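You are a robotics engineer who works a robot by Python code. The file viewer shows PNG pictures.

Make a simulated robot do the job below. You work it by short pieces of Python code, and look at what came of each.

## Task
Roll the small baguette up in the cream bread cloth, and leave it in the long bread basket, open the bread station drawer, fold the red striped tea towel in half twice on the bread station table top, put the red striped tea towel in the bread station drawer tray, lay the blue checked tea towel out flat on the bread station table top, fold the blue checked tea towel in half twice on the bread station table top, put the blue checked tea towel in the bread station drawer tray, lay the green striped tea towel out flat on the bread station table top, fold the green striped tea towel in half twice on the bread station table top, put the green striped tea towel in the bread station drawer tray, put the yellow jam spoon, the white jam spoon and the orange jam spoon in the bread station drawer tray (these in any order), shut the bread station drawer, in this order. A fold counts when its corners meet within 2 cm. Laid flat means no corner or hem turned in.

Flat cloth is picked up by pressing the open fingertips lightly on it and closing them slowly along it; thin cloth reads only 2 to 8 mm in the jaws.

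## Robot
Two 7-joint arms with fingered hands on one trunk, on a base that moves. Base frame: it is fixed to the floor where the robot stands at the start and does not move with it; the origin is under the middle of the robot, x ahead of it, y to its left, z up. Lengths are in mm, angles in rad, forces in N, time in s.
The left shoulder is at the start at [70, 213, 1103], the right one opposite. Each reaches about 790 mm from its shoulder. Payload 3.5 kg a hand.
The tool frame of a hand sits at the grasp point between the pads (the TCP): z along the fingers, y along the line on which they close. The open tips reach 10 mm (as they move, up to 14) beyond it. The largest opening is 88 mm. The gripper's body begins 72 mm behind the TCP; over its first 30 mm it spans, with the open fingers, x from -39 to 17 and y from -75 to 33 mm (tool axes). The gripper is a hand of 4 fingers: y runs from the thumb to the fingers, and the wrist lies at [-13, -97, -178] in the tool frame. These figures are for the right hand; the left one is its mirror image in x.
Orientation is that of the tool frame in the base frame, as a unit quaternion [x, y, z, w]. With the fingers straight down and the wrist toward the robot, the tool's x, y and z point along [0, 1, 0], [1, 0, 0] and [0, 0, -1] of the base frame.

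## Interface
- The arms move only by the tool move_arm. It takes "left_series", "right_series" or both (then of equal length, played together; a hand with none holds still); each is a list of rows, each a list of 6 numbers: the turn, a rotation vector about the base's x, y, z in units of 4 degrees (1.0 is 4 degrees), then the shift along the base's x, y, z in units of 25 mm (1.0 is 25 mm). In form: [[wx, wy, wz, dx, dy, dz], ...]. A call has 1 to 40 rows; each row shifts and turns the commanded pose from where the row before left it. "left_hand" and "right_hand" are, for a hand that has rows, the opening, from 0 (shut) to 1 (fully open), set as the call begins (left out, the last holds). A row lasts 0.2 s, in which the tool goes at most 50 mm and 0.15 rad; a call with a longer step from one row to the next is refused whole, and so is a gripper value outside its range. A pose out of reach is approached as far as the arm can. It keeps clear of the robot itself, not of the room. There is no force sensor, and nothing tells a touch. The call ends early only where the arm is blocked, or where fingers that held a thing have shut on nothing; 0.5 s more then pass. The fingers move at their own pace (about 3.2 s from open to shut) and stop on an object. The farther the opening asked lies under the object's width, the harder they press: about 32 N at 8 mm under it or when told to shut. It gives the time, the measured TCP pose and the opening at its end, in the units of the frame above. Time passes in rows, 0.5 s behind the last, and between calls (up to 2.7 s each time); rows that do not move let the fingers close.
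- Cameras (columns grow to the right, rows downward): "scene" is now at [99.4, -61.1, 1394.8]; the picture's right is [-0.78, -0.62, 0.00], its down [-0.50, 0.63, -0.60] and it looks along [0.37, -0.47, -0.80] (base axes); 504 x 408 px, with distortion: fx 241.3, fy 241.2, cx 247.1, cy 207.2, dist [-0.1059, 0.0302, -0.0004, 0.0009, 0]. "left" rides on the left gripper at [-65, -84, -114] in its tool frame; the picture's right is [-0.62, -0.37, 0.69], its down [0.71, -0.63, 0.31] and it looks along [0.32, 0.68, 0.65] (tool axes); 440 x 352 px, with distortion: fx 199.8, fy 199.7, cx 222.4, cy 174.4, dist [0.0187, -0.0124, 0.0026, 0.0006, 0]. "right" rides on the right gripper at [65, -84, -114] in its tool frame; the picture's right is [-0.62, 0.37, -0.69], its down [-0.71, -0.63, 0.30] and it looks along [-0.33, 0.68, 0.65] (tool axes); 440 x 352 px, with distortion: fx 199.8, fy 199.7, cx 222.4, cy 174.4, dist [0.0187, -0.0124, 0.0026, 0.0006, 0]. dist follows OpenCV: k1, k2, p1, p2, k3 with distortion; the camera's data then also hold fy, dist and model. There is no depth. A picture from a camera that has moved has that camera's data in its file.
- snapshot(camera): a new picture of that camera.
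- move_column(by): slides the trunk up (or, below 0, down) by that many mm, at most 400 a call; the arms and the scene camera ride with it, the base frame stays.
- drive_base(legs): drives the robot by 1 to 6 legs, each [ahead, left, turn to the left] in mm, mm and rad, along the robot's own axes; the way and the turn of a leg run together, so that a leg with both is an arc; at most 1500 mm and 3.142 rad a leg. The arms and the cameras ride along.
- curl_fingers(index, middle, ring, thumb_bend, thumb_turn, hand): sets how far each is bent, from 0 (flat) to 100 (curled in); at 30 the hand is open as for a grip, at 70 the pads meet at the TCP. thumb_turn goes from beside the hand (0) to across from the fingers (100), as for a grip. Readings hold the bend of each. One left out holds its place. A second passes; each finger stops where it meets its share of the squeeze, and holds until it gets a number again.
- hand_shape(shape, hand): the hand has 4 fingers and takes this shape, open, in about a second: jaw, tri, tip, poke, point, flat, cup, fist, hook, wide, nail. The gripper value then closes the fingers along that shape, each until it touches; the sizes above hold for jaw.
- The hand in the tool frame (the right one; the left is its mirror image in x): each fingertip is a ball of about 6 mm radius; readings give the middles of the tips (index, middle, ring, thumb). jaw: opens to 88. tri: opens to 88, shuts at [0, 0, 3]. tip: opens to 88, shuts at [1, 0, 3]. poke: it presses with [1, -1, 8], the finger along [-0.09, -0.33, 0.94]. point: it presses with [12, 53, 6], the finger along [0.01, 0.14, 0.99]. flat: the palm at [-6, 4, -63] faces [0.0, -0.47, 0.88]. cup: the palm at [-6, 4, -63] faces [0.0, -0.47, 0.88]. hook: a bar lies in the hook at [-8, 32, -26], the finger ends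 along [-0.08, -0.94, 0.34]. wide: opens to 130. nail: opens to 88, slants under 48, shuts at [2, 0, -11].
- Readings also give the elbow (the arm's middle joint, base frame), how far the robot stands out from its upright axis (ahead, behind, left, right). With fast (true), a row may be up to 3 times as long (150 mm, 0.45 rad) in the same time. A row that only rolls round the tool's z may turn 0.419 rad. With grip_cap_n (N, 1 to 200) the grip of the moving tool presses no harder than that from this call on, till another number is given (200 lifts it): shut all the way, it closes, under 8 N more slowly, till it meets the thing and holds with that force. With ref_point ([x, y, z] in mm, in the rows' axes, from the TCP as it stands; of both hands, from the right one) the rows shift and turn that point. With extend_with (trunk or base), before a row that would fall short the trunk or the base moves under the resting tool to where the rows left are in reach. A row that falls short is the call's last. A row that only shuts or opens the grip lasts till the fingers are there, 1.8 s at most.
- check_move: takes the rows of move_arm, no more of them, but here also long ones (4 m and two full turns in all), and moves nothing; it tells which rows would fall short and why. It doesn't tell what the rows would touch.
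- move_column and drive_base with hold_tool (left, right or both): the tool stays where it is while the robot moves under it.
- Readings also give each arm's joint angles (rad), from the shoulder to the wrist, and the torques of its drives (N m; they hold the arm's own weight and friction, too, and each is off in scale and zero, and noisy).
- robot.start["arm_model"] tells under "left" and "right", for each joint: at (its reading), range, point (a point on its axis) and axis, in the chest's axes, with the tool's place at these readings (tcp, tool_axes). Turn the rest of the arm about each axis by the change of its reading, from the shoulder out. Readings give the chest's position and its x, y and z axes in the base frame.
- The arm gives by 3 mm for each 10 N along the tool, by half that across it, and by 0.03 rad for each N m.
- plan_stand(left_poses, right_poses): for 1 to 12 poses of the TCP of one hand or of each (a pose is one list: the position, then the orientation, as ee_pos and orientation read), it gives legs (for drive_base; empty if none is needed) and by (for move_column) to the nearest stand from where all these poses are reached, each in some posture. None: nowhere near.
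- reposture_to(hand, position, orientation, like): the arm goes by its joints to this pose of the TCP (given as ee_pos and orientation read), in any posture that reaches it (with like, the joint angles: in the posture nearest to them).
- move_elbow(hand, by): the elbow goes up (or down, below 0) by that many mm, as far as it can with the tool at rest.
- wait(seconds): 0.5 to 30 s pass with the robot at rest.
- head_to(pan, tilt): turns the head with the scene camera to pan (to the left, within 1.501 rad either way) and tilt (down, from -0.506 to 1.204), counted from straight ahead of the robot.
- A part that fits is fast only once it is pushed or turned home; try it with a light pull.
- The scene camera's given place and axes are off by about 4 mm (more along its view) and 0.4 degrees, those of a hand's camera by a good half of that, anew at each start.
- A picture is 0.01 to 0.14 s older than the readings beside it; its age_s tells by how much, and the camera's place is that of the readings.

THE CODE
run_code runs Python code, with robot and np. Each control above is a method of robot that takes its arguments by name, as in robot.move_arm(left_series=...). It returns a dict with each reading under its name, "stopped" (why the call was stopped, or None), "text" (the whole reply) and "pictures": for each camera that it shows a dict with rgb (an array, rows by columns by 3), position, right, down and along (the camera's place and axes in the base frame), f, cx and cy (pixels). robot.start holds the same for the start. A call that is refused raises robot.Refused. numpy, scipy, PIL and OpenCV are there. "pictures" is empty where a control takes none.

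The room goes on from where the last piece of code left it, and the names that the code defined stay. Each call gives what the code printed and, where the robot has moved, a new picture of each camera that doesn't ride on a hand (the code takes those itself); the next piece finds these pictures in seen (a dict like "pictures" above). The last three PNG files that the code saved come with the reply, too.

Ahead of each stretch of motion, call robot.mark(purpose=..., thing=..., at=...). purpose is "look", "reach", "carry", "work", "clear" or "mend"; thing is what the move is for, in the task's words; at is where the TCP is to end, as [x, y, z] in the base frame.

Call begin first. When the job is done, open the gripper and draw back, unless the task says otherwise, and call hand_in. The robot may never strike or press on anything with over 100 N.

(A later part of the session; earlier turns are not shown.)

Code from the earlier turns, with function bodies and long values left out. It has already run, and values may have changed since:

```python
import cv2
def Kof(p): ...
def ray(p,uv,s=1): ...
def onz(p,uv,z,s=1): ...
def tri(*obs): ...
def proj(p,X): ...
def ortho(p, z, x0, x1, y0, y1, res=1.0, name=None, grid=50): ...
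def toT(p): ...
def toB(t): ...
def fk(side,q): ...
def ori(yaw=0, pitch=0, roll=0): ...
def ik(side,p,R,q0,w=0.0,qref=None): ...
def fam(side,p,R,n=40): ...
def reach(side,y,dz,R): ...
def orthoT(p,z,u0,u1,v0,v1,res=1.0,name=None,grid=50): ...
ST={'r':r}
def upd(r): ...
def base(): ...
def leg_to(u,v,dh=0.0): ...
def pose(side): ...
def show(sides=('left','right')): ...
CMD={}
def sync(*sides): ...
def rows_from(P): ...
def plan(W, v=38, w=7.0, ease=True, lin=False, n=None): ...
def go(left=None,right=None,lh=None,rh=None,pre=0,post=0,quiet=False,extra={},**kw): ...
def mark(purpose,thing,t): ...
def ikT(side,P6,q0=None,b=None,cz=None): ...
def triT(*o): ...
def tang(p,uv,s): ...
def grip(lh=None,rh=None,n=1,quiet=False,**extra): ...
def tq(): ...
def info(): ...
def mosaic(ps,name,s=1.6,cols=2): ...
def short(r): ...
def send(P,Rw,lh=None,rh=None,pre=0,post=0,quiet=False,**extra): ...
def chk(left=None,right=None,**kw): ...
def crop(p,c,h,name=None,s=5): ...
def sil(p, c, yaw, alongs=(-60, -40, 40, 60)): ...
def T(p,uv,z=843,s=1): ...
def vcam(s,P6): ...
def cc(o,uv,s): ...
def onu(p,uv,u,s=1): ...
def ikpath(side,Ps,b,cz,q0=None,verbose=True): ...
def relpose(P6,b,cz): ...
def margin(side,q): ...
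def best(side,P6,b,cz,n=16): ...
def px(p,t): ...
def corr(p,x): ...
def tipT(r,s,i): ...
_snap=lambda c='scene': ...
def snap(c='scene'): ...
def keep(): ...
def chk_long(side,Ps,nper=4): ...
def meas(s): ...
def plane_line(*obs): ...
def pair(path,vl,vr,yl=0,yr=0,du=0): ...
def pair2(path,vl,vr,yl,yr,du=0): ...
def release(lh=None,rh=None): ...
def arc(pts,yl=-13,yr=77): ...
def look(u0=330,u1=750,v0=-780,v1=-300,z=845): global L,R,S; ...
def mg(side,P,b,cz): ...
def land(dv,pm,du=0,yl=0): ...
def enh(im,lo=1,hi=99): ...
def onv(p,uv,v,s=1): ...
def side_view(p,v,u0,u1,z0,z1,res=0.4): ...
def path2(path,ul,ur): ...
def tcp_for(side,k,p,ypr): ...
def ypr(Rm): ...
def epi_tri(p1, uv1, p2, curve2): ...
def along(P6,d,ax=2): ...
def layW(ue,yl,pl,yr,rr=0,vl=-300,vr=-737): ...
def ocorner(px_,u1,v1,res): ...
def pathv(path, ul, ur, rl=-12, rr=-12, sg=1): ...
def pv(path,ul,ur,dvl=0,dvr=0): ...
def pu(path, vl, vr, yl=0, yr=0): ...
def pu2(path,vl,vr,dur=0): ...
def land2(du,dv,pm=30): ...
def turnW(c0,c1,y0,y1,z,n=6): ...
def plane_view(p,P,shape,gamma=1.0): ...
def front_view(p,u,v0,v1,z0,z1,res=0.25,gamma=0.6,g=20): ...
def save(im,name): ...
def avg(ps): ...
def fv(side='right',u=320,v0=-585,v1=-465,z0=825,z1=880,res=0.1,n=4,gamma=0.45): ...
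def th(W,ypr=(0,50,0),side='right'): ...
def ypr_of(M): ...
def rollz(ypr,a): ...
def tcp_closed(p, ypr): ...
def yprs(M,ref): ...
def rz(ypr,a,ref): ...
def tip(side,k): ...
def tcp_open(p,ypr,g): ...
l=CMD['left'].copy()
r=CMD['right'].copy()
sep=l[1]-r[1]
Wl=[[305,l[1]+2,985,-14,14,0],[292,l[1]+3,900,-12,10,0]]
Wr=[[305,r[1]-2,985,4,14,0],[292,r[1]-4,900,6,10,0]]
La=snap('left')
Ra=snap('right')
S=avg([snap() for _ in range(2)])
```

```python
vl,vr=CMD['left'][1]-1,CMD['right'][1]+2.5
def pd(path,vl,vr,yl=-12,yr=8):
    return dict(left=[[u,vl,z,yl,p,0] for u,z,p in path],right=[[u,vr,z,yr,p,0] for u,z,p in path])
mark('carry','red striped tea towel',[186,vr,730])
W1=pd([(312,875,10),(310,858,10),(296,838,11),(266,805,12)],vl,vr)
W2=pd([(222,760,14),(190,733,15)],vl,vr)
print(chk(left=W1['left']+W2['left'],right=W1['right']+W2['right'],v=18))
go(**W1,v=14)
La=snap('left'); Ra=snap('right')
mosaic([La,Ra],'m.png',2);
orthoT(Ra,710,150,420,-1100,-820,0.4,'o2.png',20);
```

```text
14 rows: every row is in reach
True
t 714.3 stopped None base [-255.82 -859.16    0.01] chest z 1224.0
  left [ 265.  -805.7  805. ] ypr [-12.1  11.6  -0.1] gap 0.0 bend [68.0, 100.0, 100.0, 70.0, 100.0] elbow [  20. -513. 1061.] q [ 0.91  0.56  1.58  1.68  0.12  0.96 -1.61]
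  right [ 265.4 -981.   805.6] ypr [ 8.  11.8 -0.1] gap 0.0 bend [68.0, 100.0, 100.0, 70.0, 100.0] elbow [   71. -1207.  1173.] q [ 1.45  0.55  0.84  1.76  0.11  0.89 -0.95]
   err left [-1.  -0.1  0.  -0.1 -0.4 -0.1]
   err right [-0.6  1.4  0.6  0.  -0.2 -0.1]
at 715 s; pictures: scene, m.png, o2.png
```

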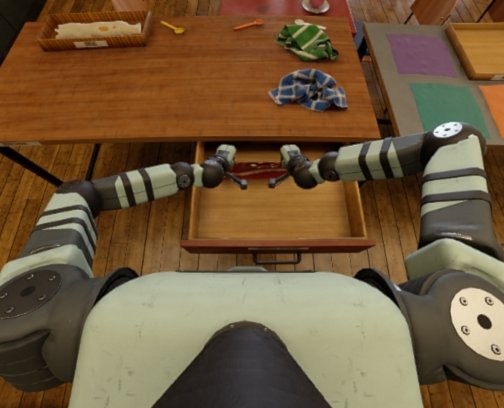

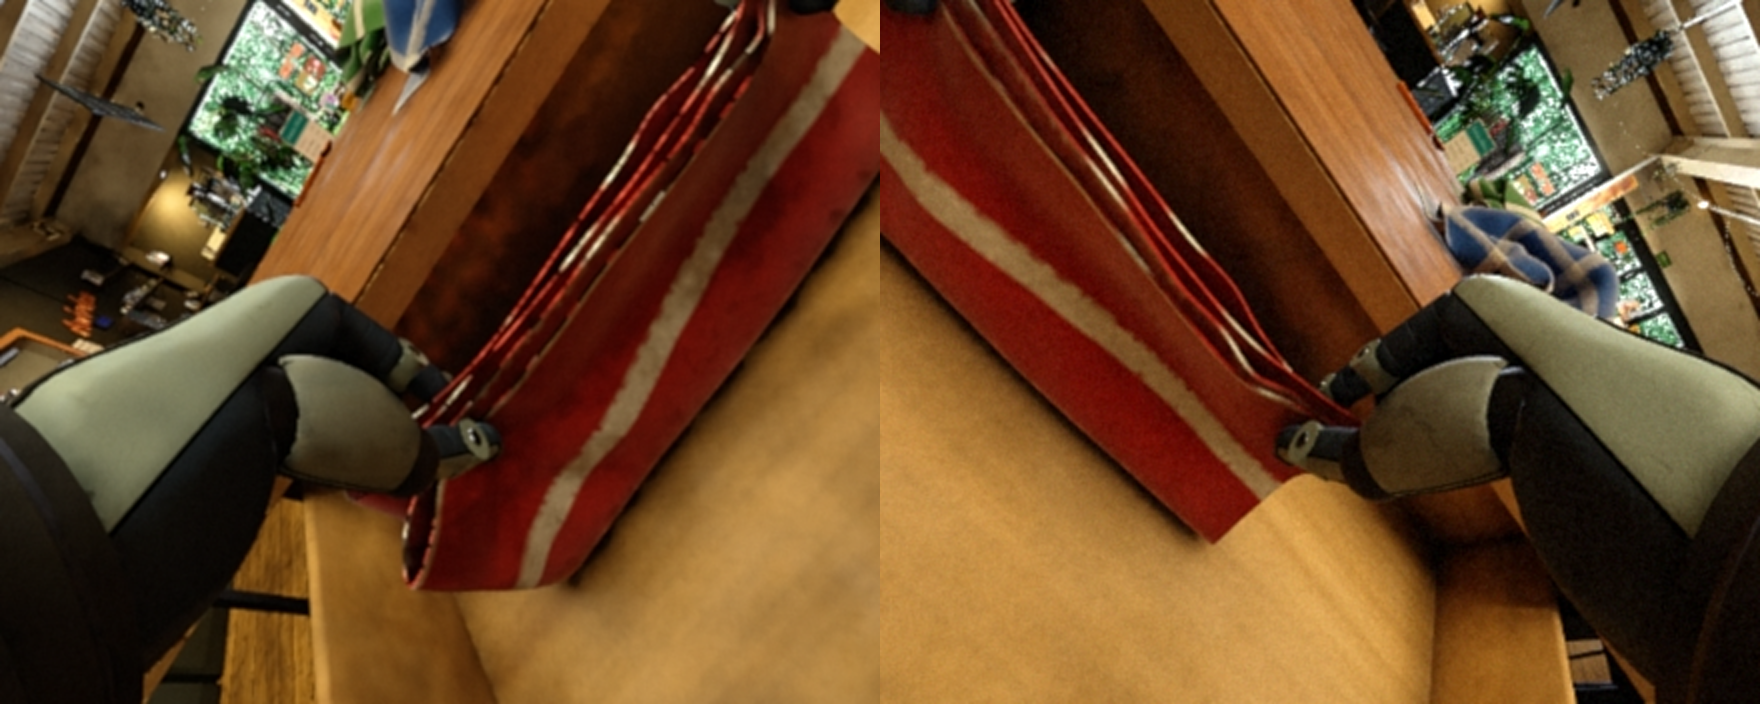

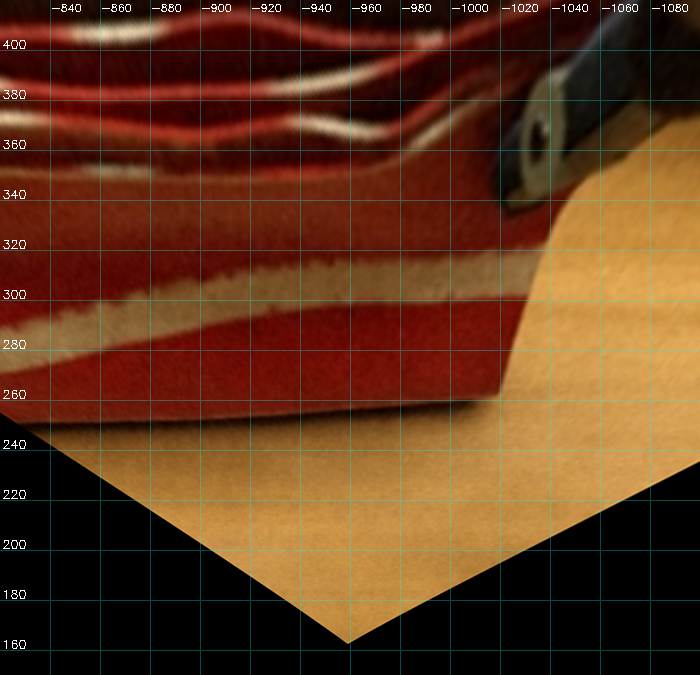

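```python
W2=pd([(220,762,14),(182,729,15)],vl,vr+1)
go(**W2,v=14)
La=snap('left'); Ra=snap('right')
mosaic([La,Ra],'m.png',2);
S=avg([snap() for _ in range(2)]); orthoT(S,712,100,400,-1100,-680,0.45,'o1.png',20);
```

```text
t 717.7 stopped None base [-255.73 -859.14    0.01] chest z 1224.0
  left [ 181.2 -805.4  729.6] ypr [-12.   15.1  -0.1] gap 0.0 bend [68.0, 100.0, 100.0, 70.0, 100.0] elbow [   7. -530. 1035.] q [ 0.86  0.49  1.08  1.65 -0.63  0.98 -1.84]
  right [ 181.3 -980.2  729.1] ypr [ 8.1 15.  -0.2] gap 0.0 bend [68.0, 100.0, 100.0, 70.0, 100.0] elbow [   75. -1161.  1120.] q [ 1.29  0.35  0.44  1.73 -0.54  1.12 -1.13]
   err left [-0.8  0.2  0.6  0.   0.1 -0.1]
   err right [-0.7  1.1  0.1  0.1  0.  -0.2]
at 718 s; pictures: scene, m.png, o1.png
```

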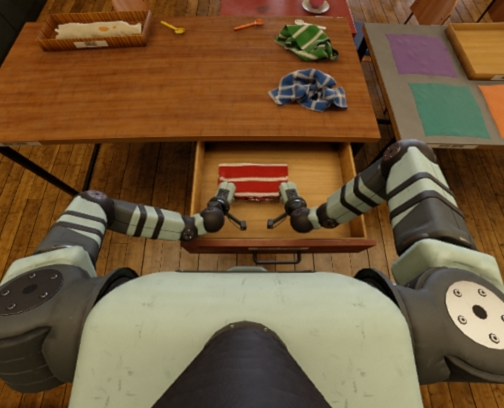

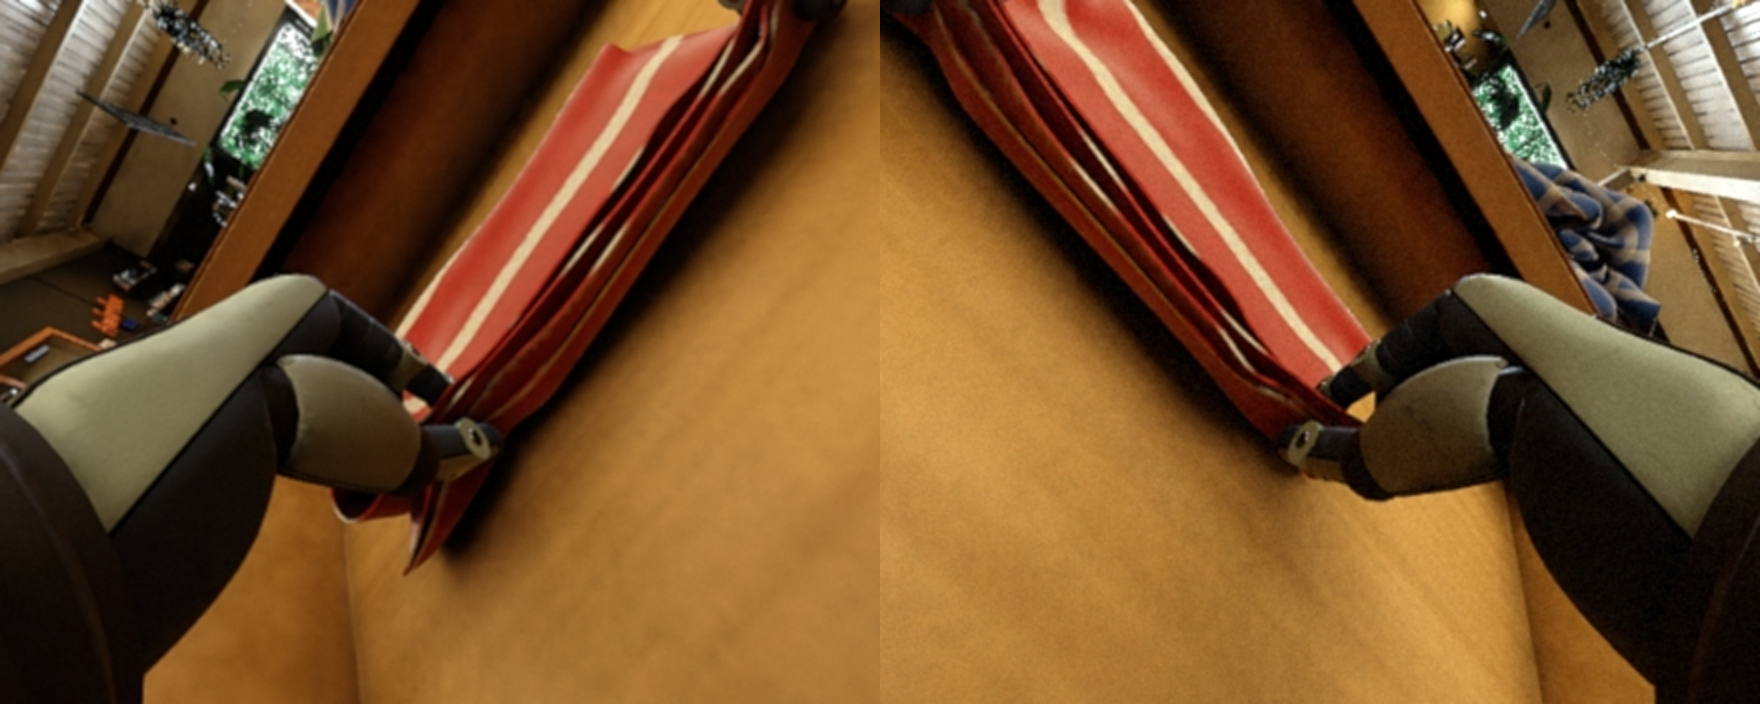

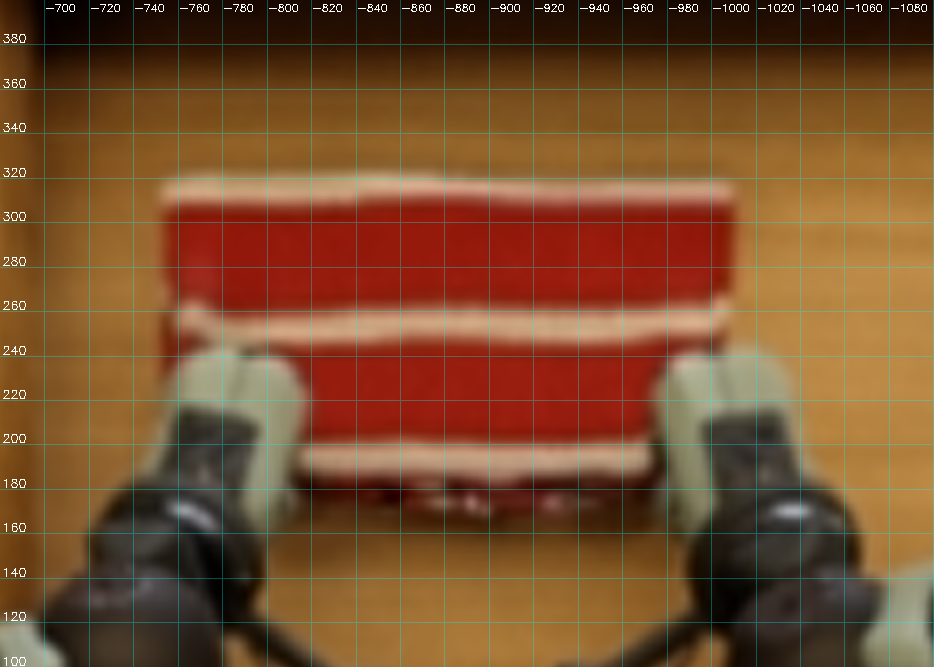

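```python
go(**pd([(172,729,15)],vl,vr+1.5),v=10,quiet=True)
mark('clear','red striped tea towel',[170,vr,800])
go(**pd([(170,733,13)],vl,vr+1.5),lh=0.75,rh=0.75,n=6,post=6)
La=avg([snap('left') for _ in range(3)]); Ra=avg([snap('right') for _ in range(3)])
mosaic([La,Ra],'m.png',2);
S=avg([snap() for _ in range(2)]); orthoT(S,712,100,400,-1100,-680,0.45,'o1.png',20);
```

```text
t 721.4 stopped None base [-255.82 -859.16    0.01] chest z 1223.4
  left [ 169.3 -804.9  732.6] ypr [-11.9  13.1   0. ] gap 69.3 bend [39.0, 93.0, 95.0, 38.0, 99.0] elbow [   4. -523. 1035.] q [ 0.85  0.51  1.11  1.71 -0.59  1.02 -1.86]
  right [ 169.5 -979.7  733.1] ypr [ 7.9 13.1 -0. ] gap 68.0 bend [40.0, 93.0, 95.0, 38.0, 100.0] elbow [   74. -1167.  1124.] q [ 1.3   0.38  0.46  1.79 -0.5   1.13 -1.13]
   err left [-0.7  0.8 -0.4  0.1  0.1  0. ]
   err right [-0.5  1.2  0.1 -0.1  0.1 -0. ]
at 721 s; pictures: scene, m.png, o1.png
```

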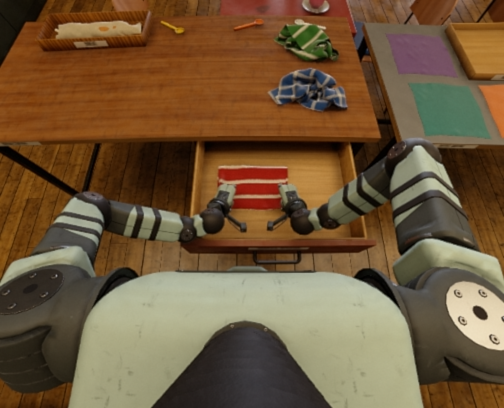

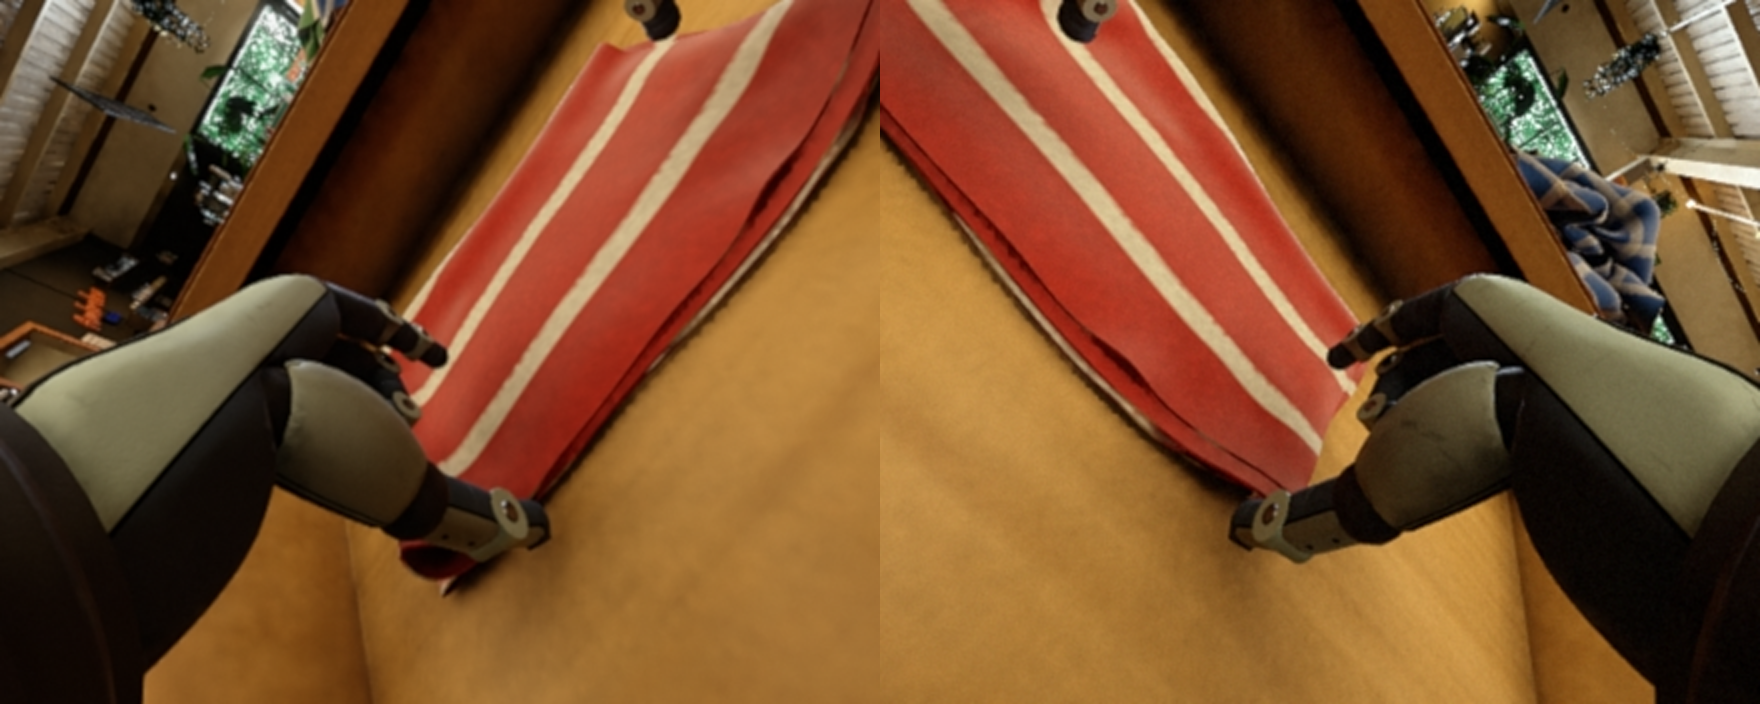

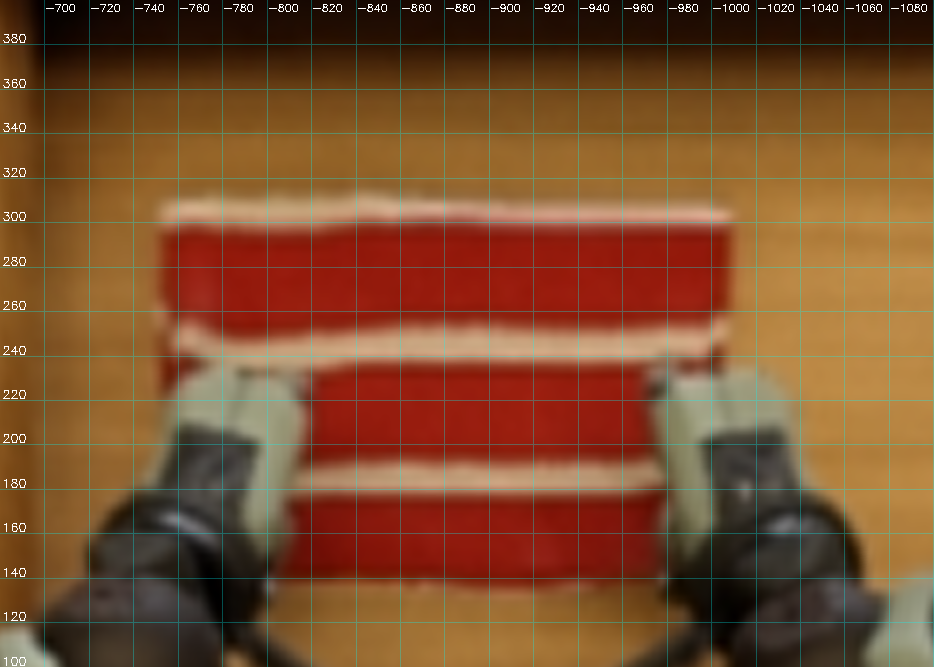

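```python
go(**pd([(162,738,10),(160,775,6)],vl,vr+1.5),v=14,quiet=True)
Ra=avg([snap('right') for _ in range(4)])
print(toT(Ra['position']))
orthoT(Ra,712,100,260,-1040,-880,0.18,'o2.png',10);
mark('clear','red striped tea towel',[250,-1000,960])
go(left=[[185,-805,860,-12,8,0],[250,-790,960,-20,20,0]],right=[[185,-990,860,8,8,0],[250,-1040,960,8,20,0]])
S=avg([snap() for _ in range(4)]); orthoT(S,712,100,400,-1100,-680,0.45,'o1.png',20);
orthoT(S,850,400,1030,-1340,-760,0.6,'o3.png',50);
```

```text
[  56.14 -928.9   879.6 ]
t 725.3 stopped None base [-255.82 -859.16    0.01] chest z 1222.9
  left [ 249.5 -789.4  959.9] ypr [-20.   19.9  -0.1] gap 69.3 bend [39.0, 93.0, 95.0, 38.0, 99.0] elbow [ -14. -473. 1057.] q [ 0.74  0.7   2.23  2.12  0.7   1.04 -1.56]
  right [  249.1 -1038.8   960.1] ypr [ 8.  20.  -0.2] gap 68.0 bend [40.0, 93.0, 95.0, 38.0, 100.0] elbow [  -12. -1311.  1222.] q [ 1.64  1.03  1.1   2.22  0.35  0.94 -1.1 ]
   err left [-0.5  0.6 -0.1 -0.  -0.1 -0.1]
   err right [-0.9  1.2  0.1  0.   0.  -0.2]
at 725 s; pictures: scene, o2.png, o1.png, o3.png
```

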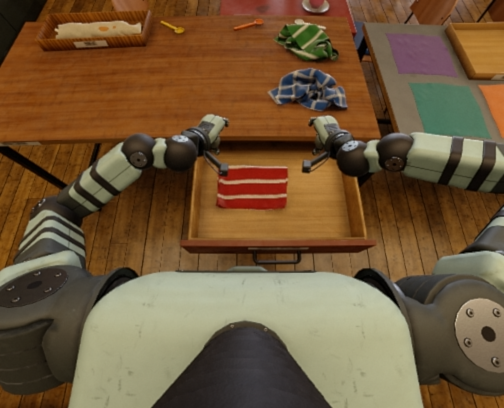

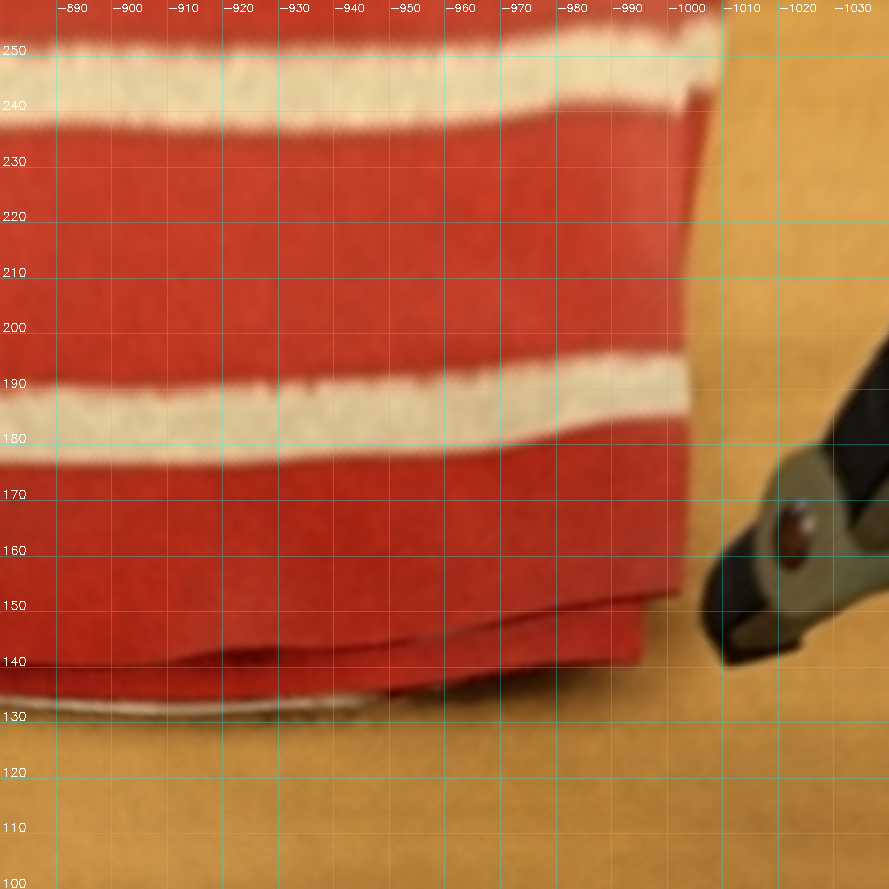

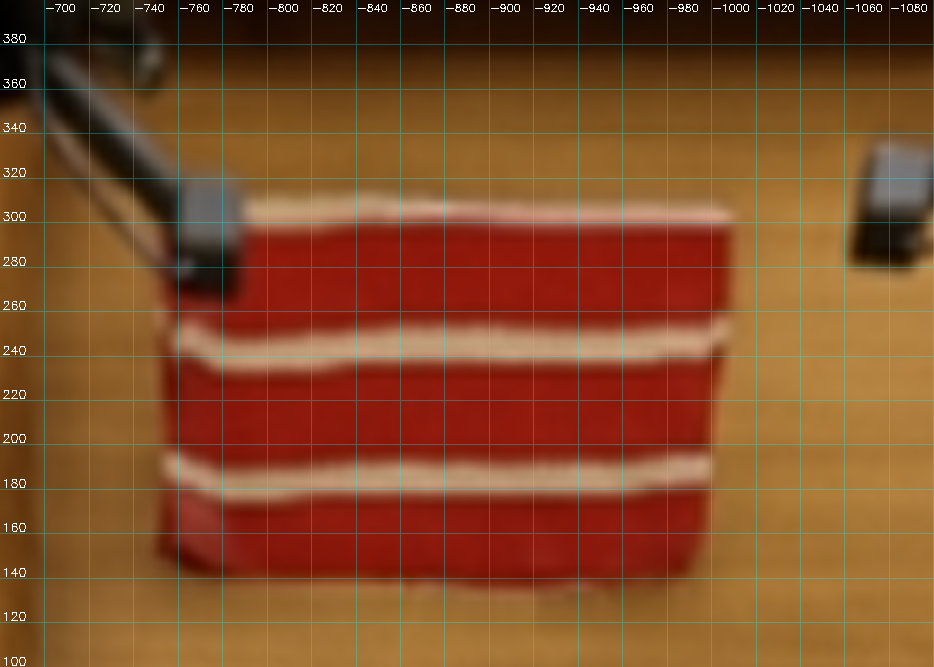

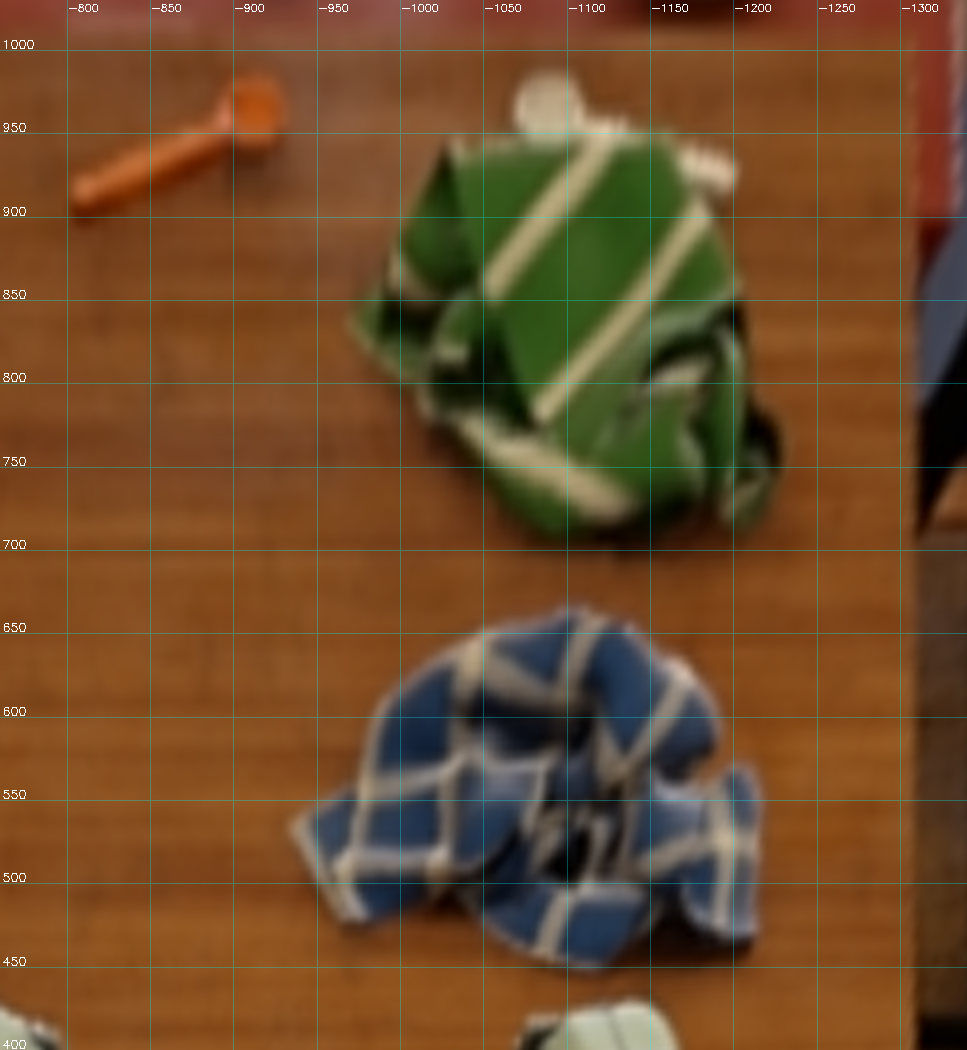

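```python
La=avg([snap('left') for _ in range(4)]); Ra=avg([snap('right') for _ in range(4)])
mosaic([La,Ra],'m.png',2);
orthoT(S,850,430,690,-1240,-900,0.3,'o1.png',20);
print(toT(La['position']),toT(Ra['position']))
```

```text
[ 116.4  -810.16 1039.1 ] [ 123.75 -991.09 1038.  ]
at 725 s; pictures: m.png, o1.png
```

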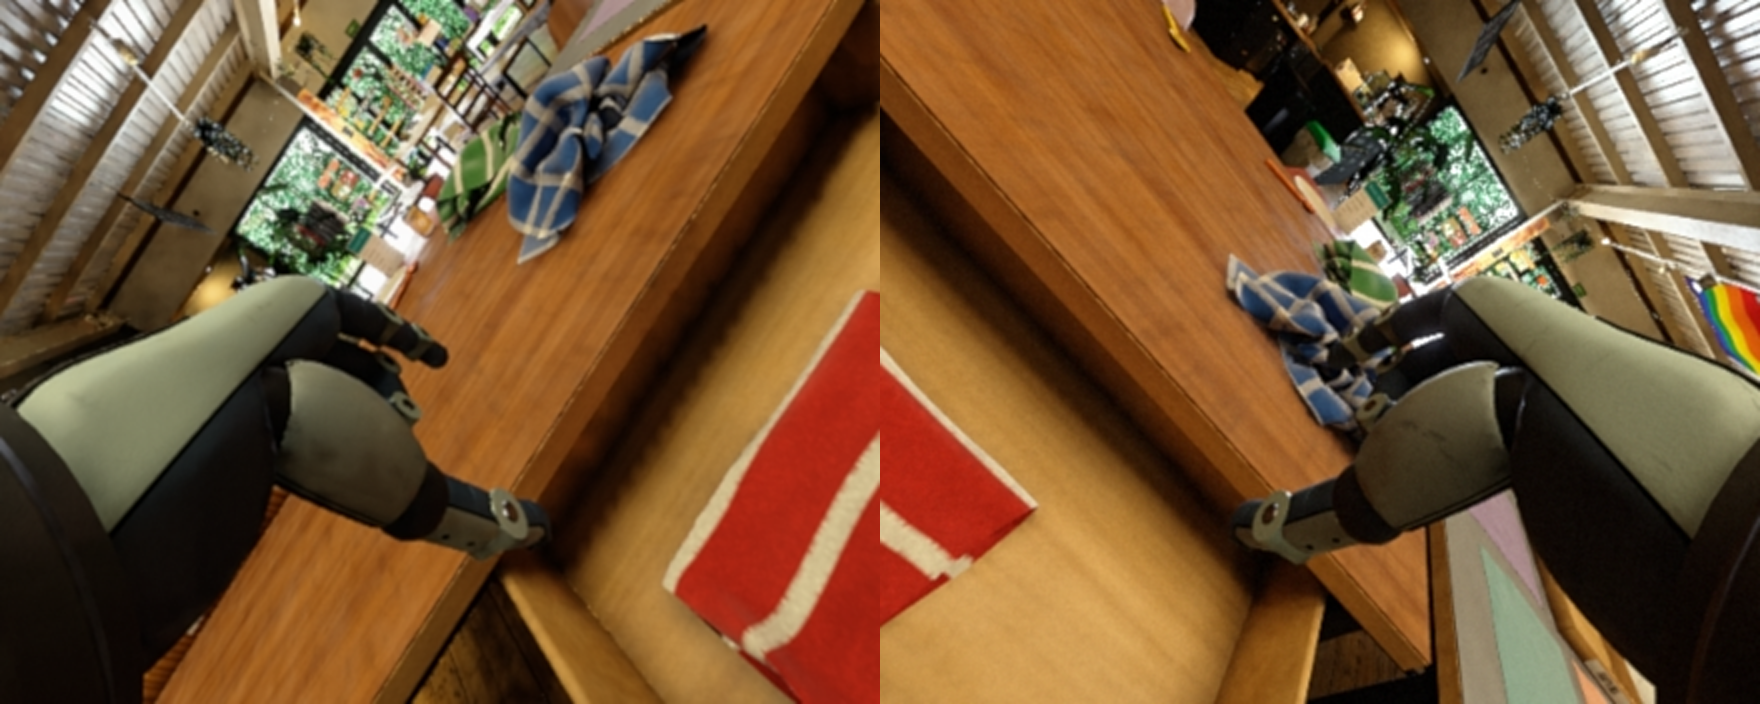

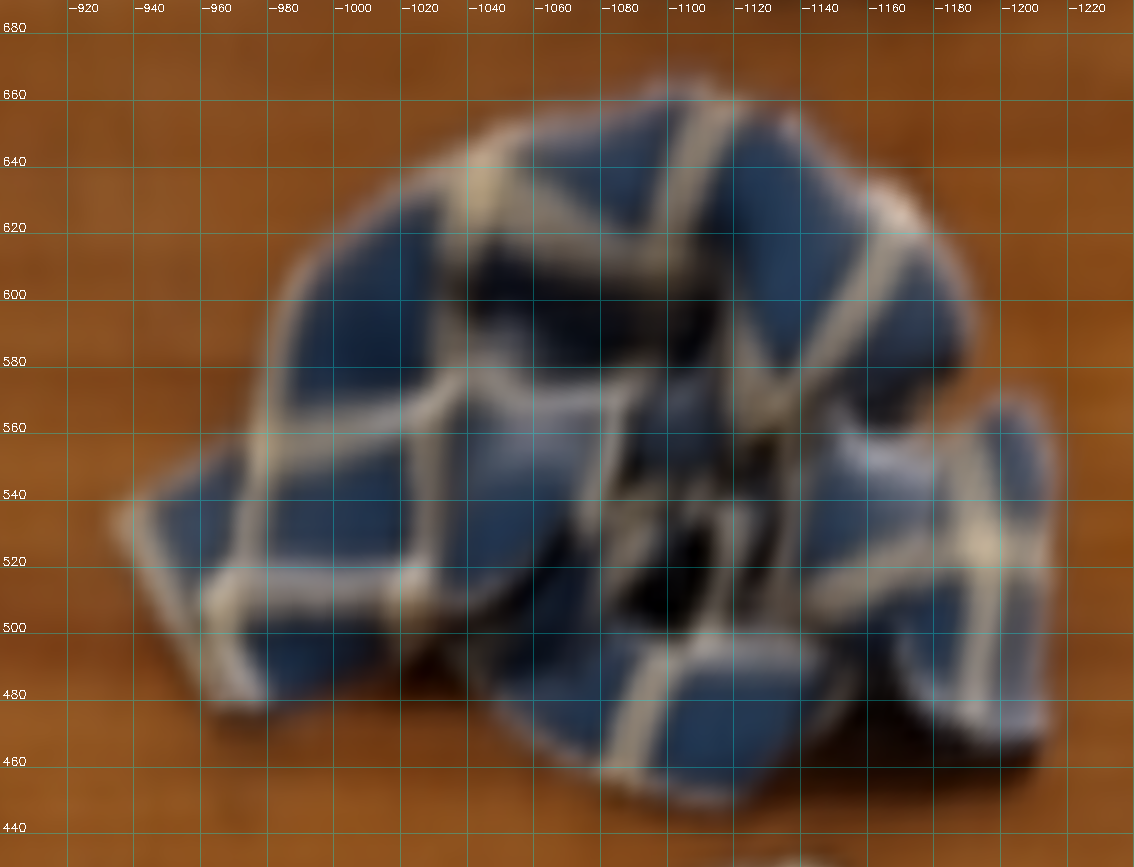

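```python
def zoom(p,c,half,s=8,gamma=0.6):
    x0,y0=int(c[0]-half),int(c[1]-half)
    im=np.pad(p['rgb'],((200,200),(200,200),(0,0)))[y0+200:y0+200+2*half,x0+200:x0+200+2*half]
    im=cv2.resize(im,None,fx=s,fy=s,interpolation=cv2.INTER_CUBIC)
    return (255*(im/255.)**gamma).astype(np.uint8)
Sa=avg([snap() for _ in range(6)])
save(np.hstack([zoom(La,(325,45),45,7),zoom(La,(275,100),45,7)]),'f.png')
save(zoom(Sa,(308,92),48,12),'f2.png')
print(px(La,(470,-1213,860)),px(Sa,(470,-1213,850)))
```

```text
[348.5    9.37] [346.77 106.54]
at 725 s; pictures: f.png, f2.png
```

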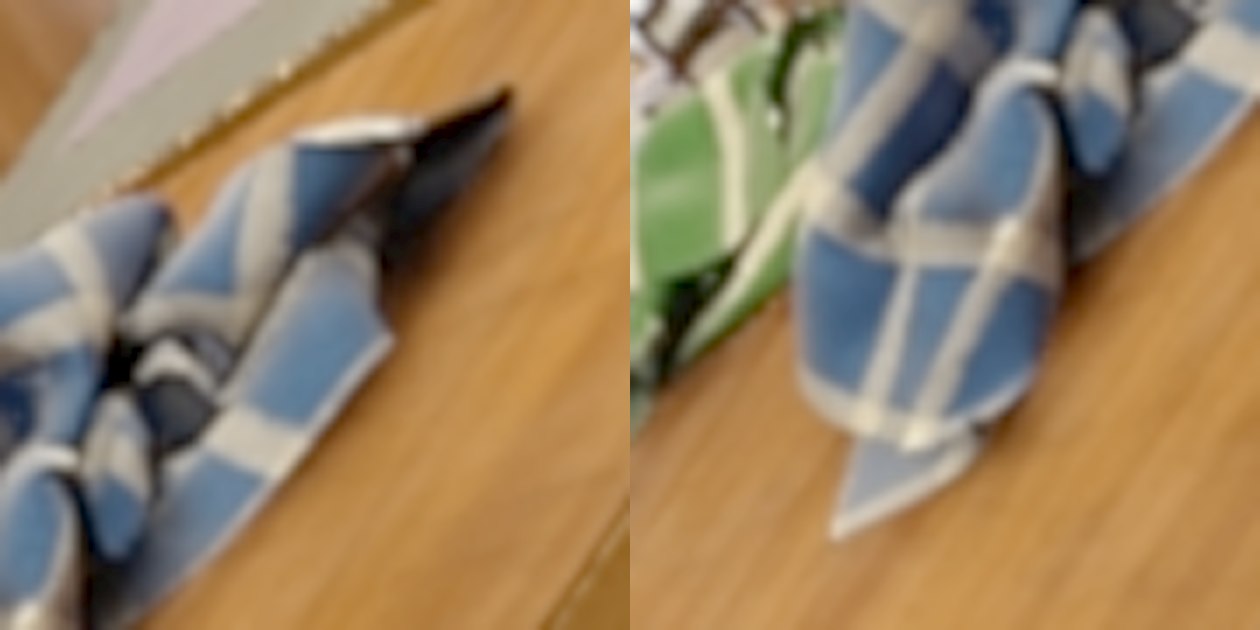

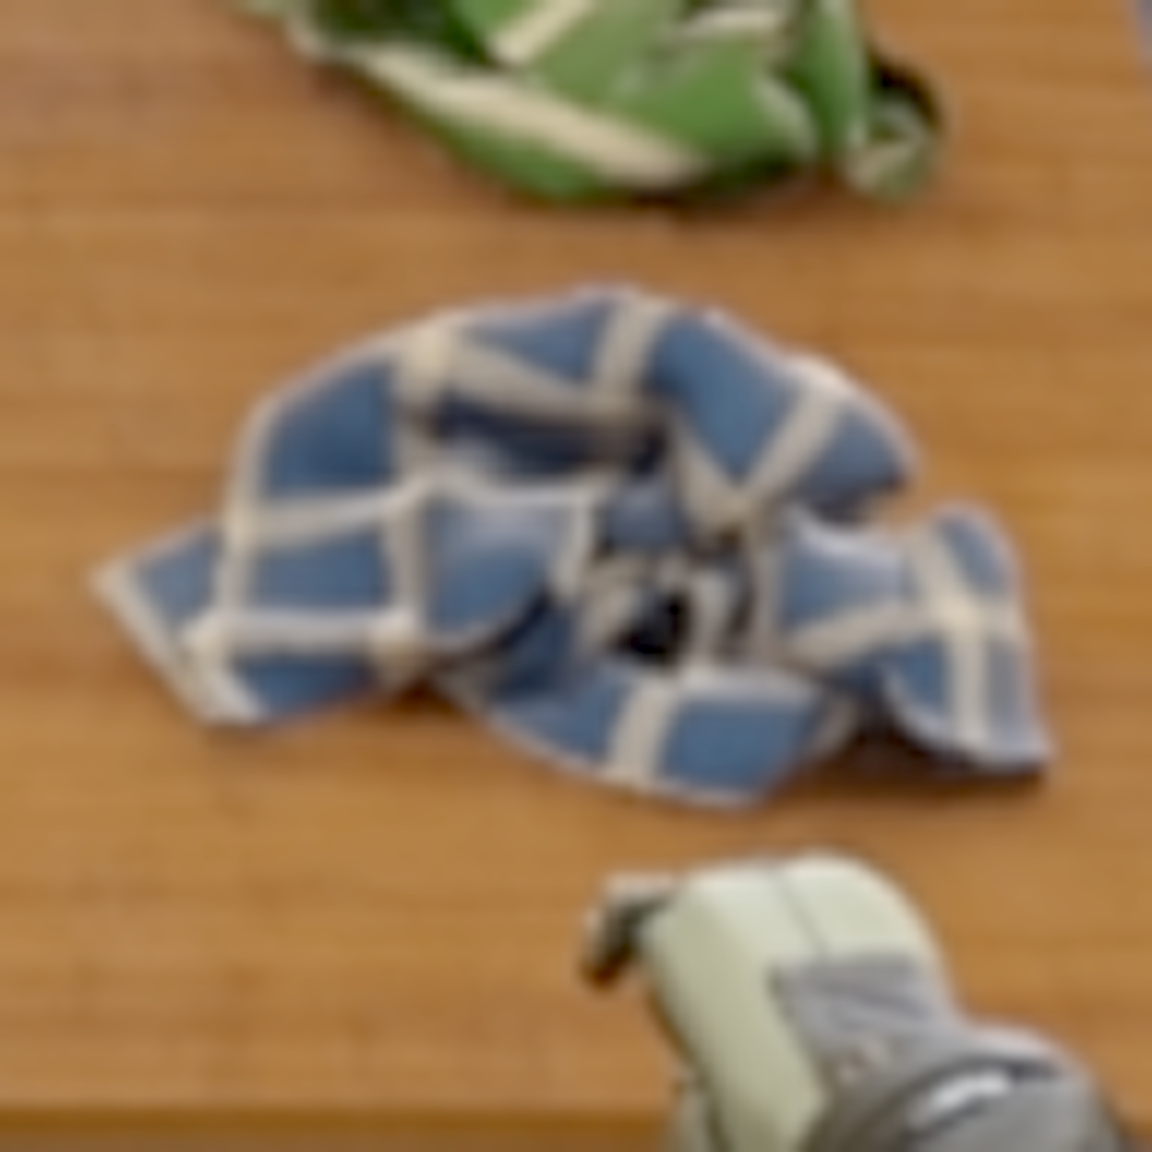

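```python
print(triT((La,(352.9,12.6),1),(Sa,(347.5,107.3),1)))
print(triT((La,(230+(835-630)/7,55+537/7),1),(Sa,(260+90/12,44+575/12),1),(Ra,((1229-880)/2,254/2),1)))
print(triT((La,(280+392/7,340/7),1),(Sa,(260+755/12,44+803/12),1)))
print(triT((La,(280+415/7,135/7),1),(Sa,(260+960/12,44+760/12),1)))
for b in ([-40,-960,0],[-40,-900,0],[-80,-960,0]):
    print(b,[round(mg('left',P,b,1223),2) for P in ([545,-955,872,-70,35,0],[545,-870,852,-90,0,0],[545,-870,852,-110,0,0])],[round(mg('right',P,b,1223),2) for P in ([480,-1180,885,20,45,0],[480,-1180,885,0,45,0])])
```

```text
(array([  468.5, -1215.8,   848.5]), [0.3, 0.3])
(array([ 540.3, -936. ,  842.7]), [1.3, 0.8, 1.4])
(array([  451.4, -1125.6,   845.7]), [0.3, 0.3])
(array([  456.2, -1177.7,   866.8]), [5.9, 5.9])
[-40, -960, 0] [0.75, 0.64, 0.2] [0.39, 0.42]
[-40, -900, 0] [0.75, 0.51, -1] [0.75, 0.38]
[-80, -960, 0] [0.73, -1, -1] [0.33, 0.48]
at 725 s; pictures: none, as the robot has not moved
```

```python
show()
S=snap('scene'); L=snap('left'); R=snap('right')
save(zoom(S,(252,204),204,2),'s.png') if False else None
from PIL import Image
Image.fromarray(S['rgb']).resize((1008,816),Image.LANCZOS).save('s.png')
```

```text
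t 725.3 stopped None base [-255.82 -859.16    0.01] chest z 1222.9
  left [ 249.5 -789.4  959.9] ypr [-20.   19.9  -0.1] gap 69.3 bend [39.0, 93.0, 95.0, 38.0, 99.0] elbow [ -14. -473. 1057.] q [ 0.74  0.7   2.23  2.12  0.7   1.04 -1.56]
  right [  249.1 -1038.8   960.1] ypr [ 8.  20.  -0.2] gap 68.0 bend [40.0, 93.0, 95.0, 38.0, 100.0] elbow [  -12. -1311.  1222.] q [ 1.64  1.03  1.1   2.22  0.35  0.94 -1.1 ]
at 725 s; pictures: s.png
```

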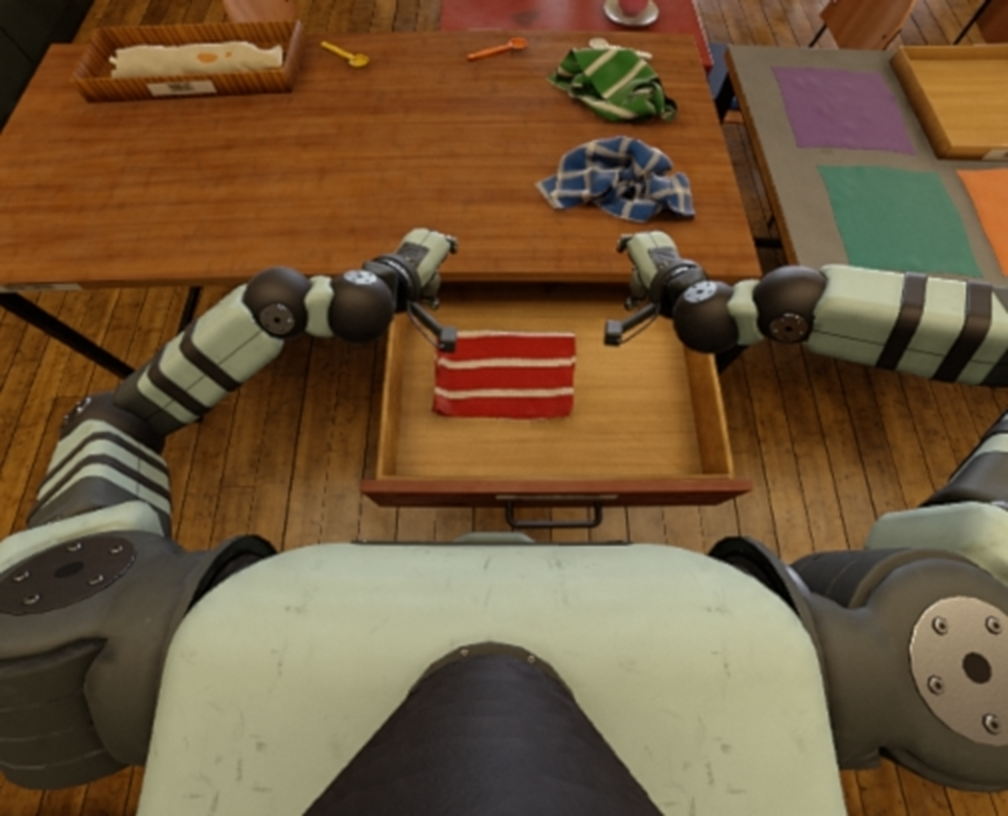

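```python
Ss=avg([snap('scene') for _ in range(6)]); Ls=avg([snap('left') for _ in range(4)]); Rs=avg([snap('right') for _ in range(4)])
c=px(Ss,[555,-1075,860]); print(c)
save(zoom(Ss,c,52,10),'a.png')
c=px(Ls,[555,-1075,860]); print(c)
save(zoom(Ls,c,80,6),'b.png')
c=px(Rs,[555,-1075,860]); print(c)
save(zoom(Rs,c,80,6),'c.png')
```

```text
[306.32  85.82]
[283.75  78.24]
[220.35 169.47]
at 725 s; pictures: a.png, b.png, c.png
```

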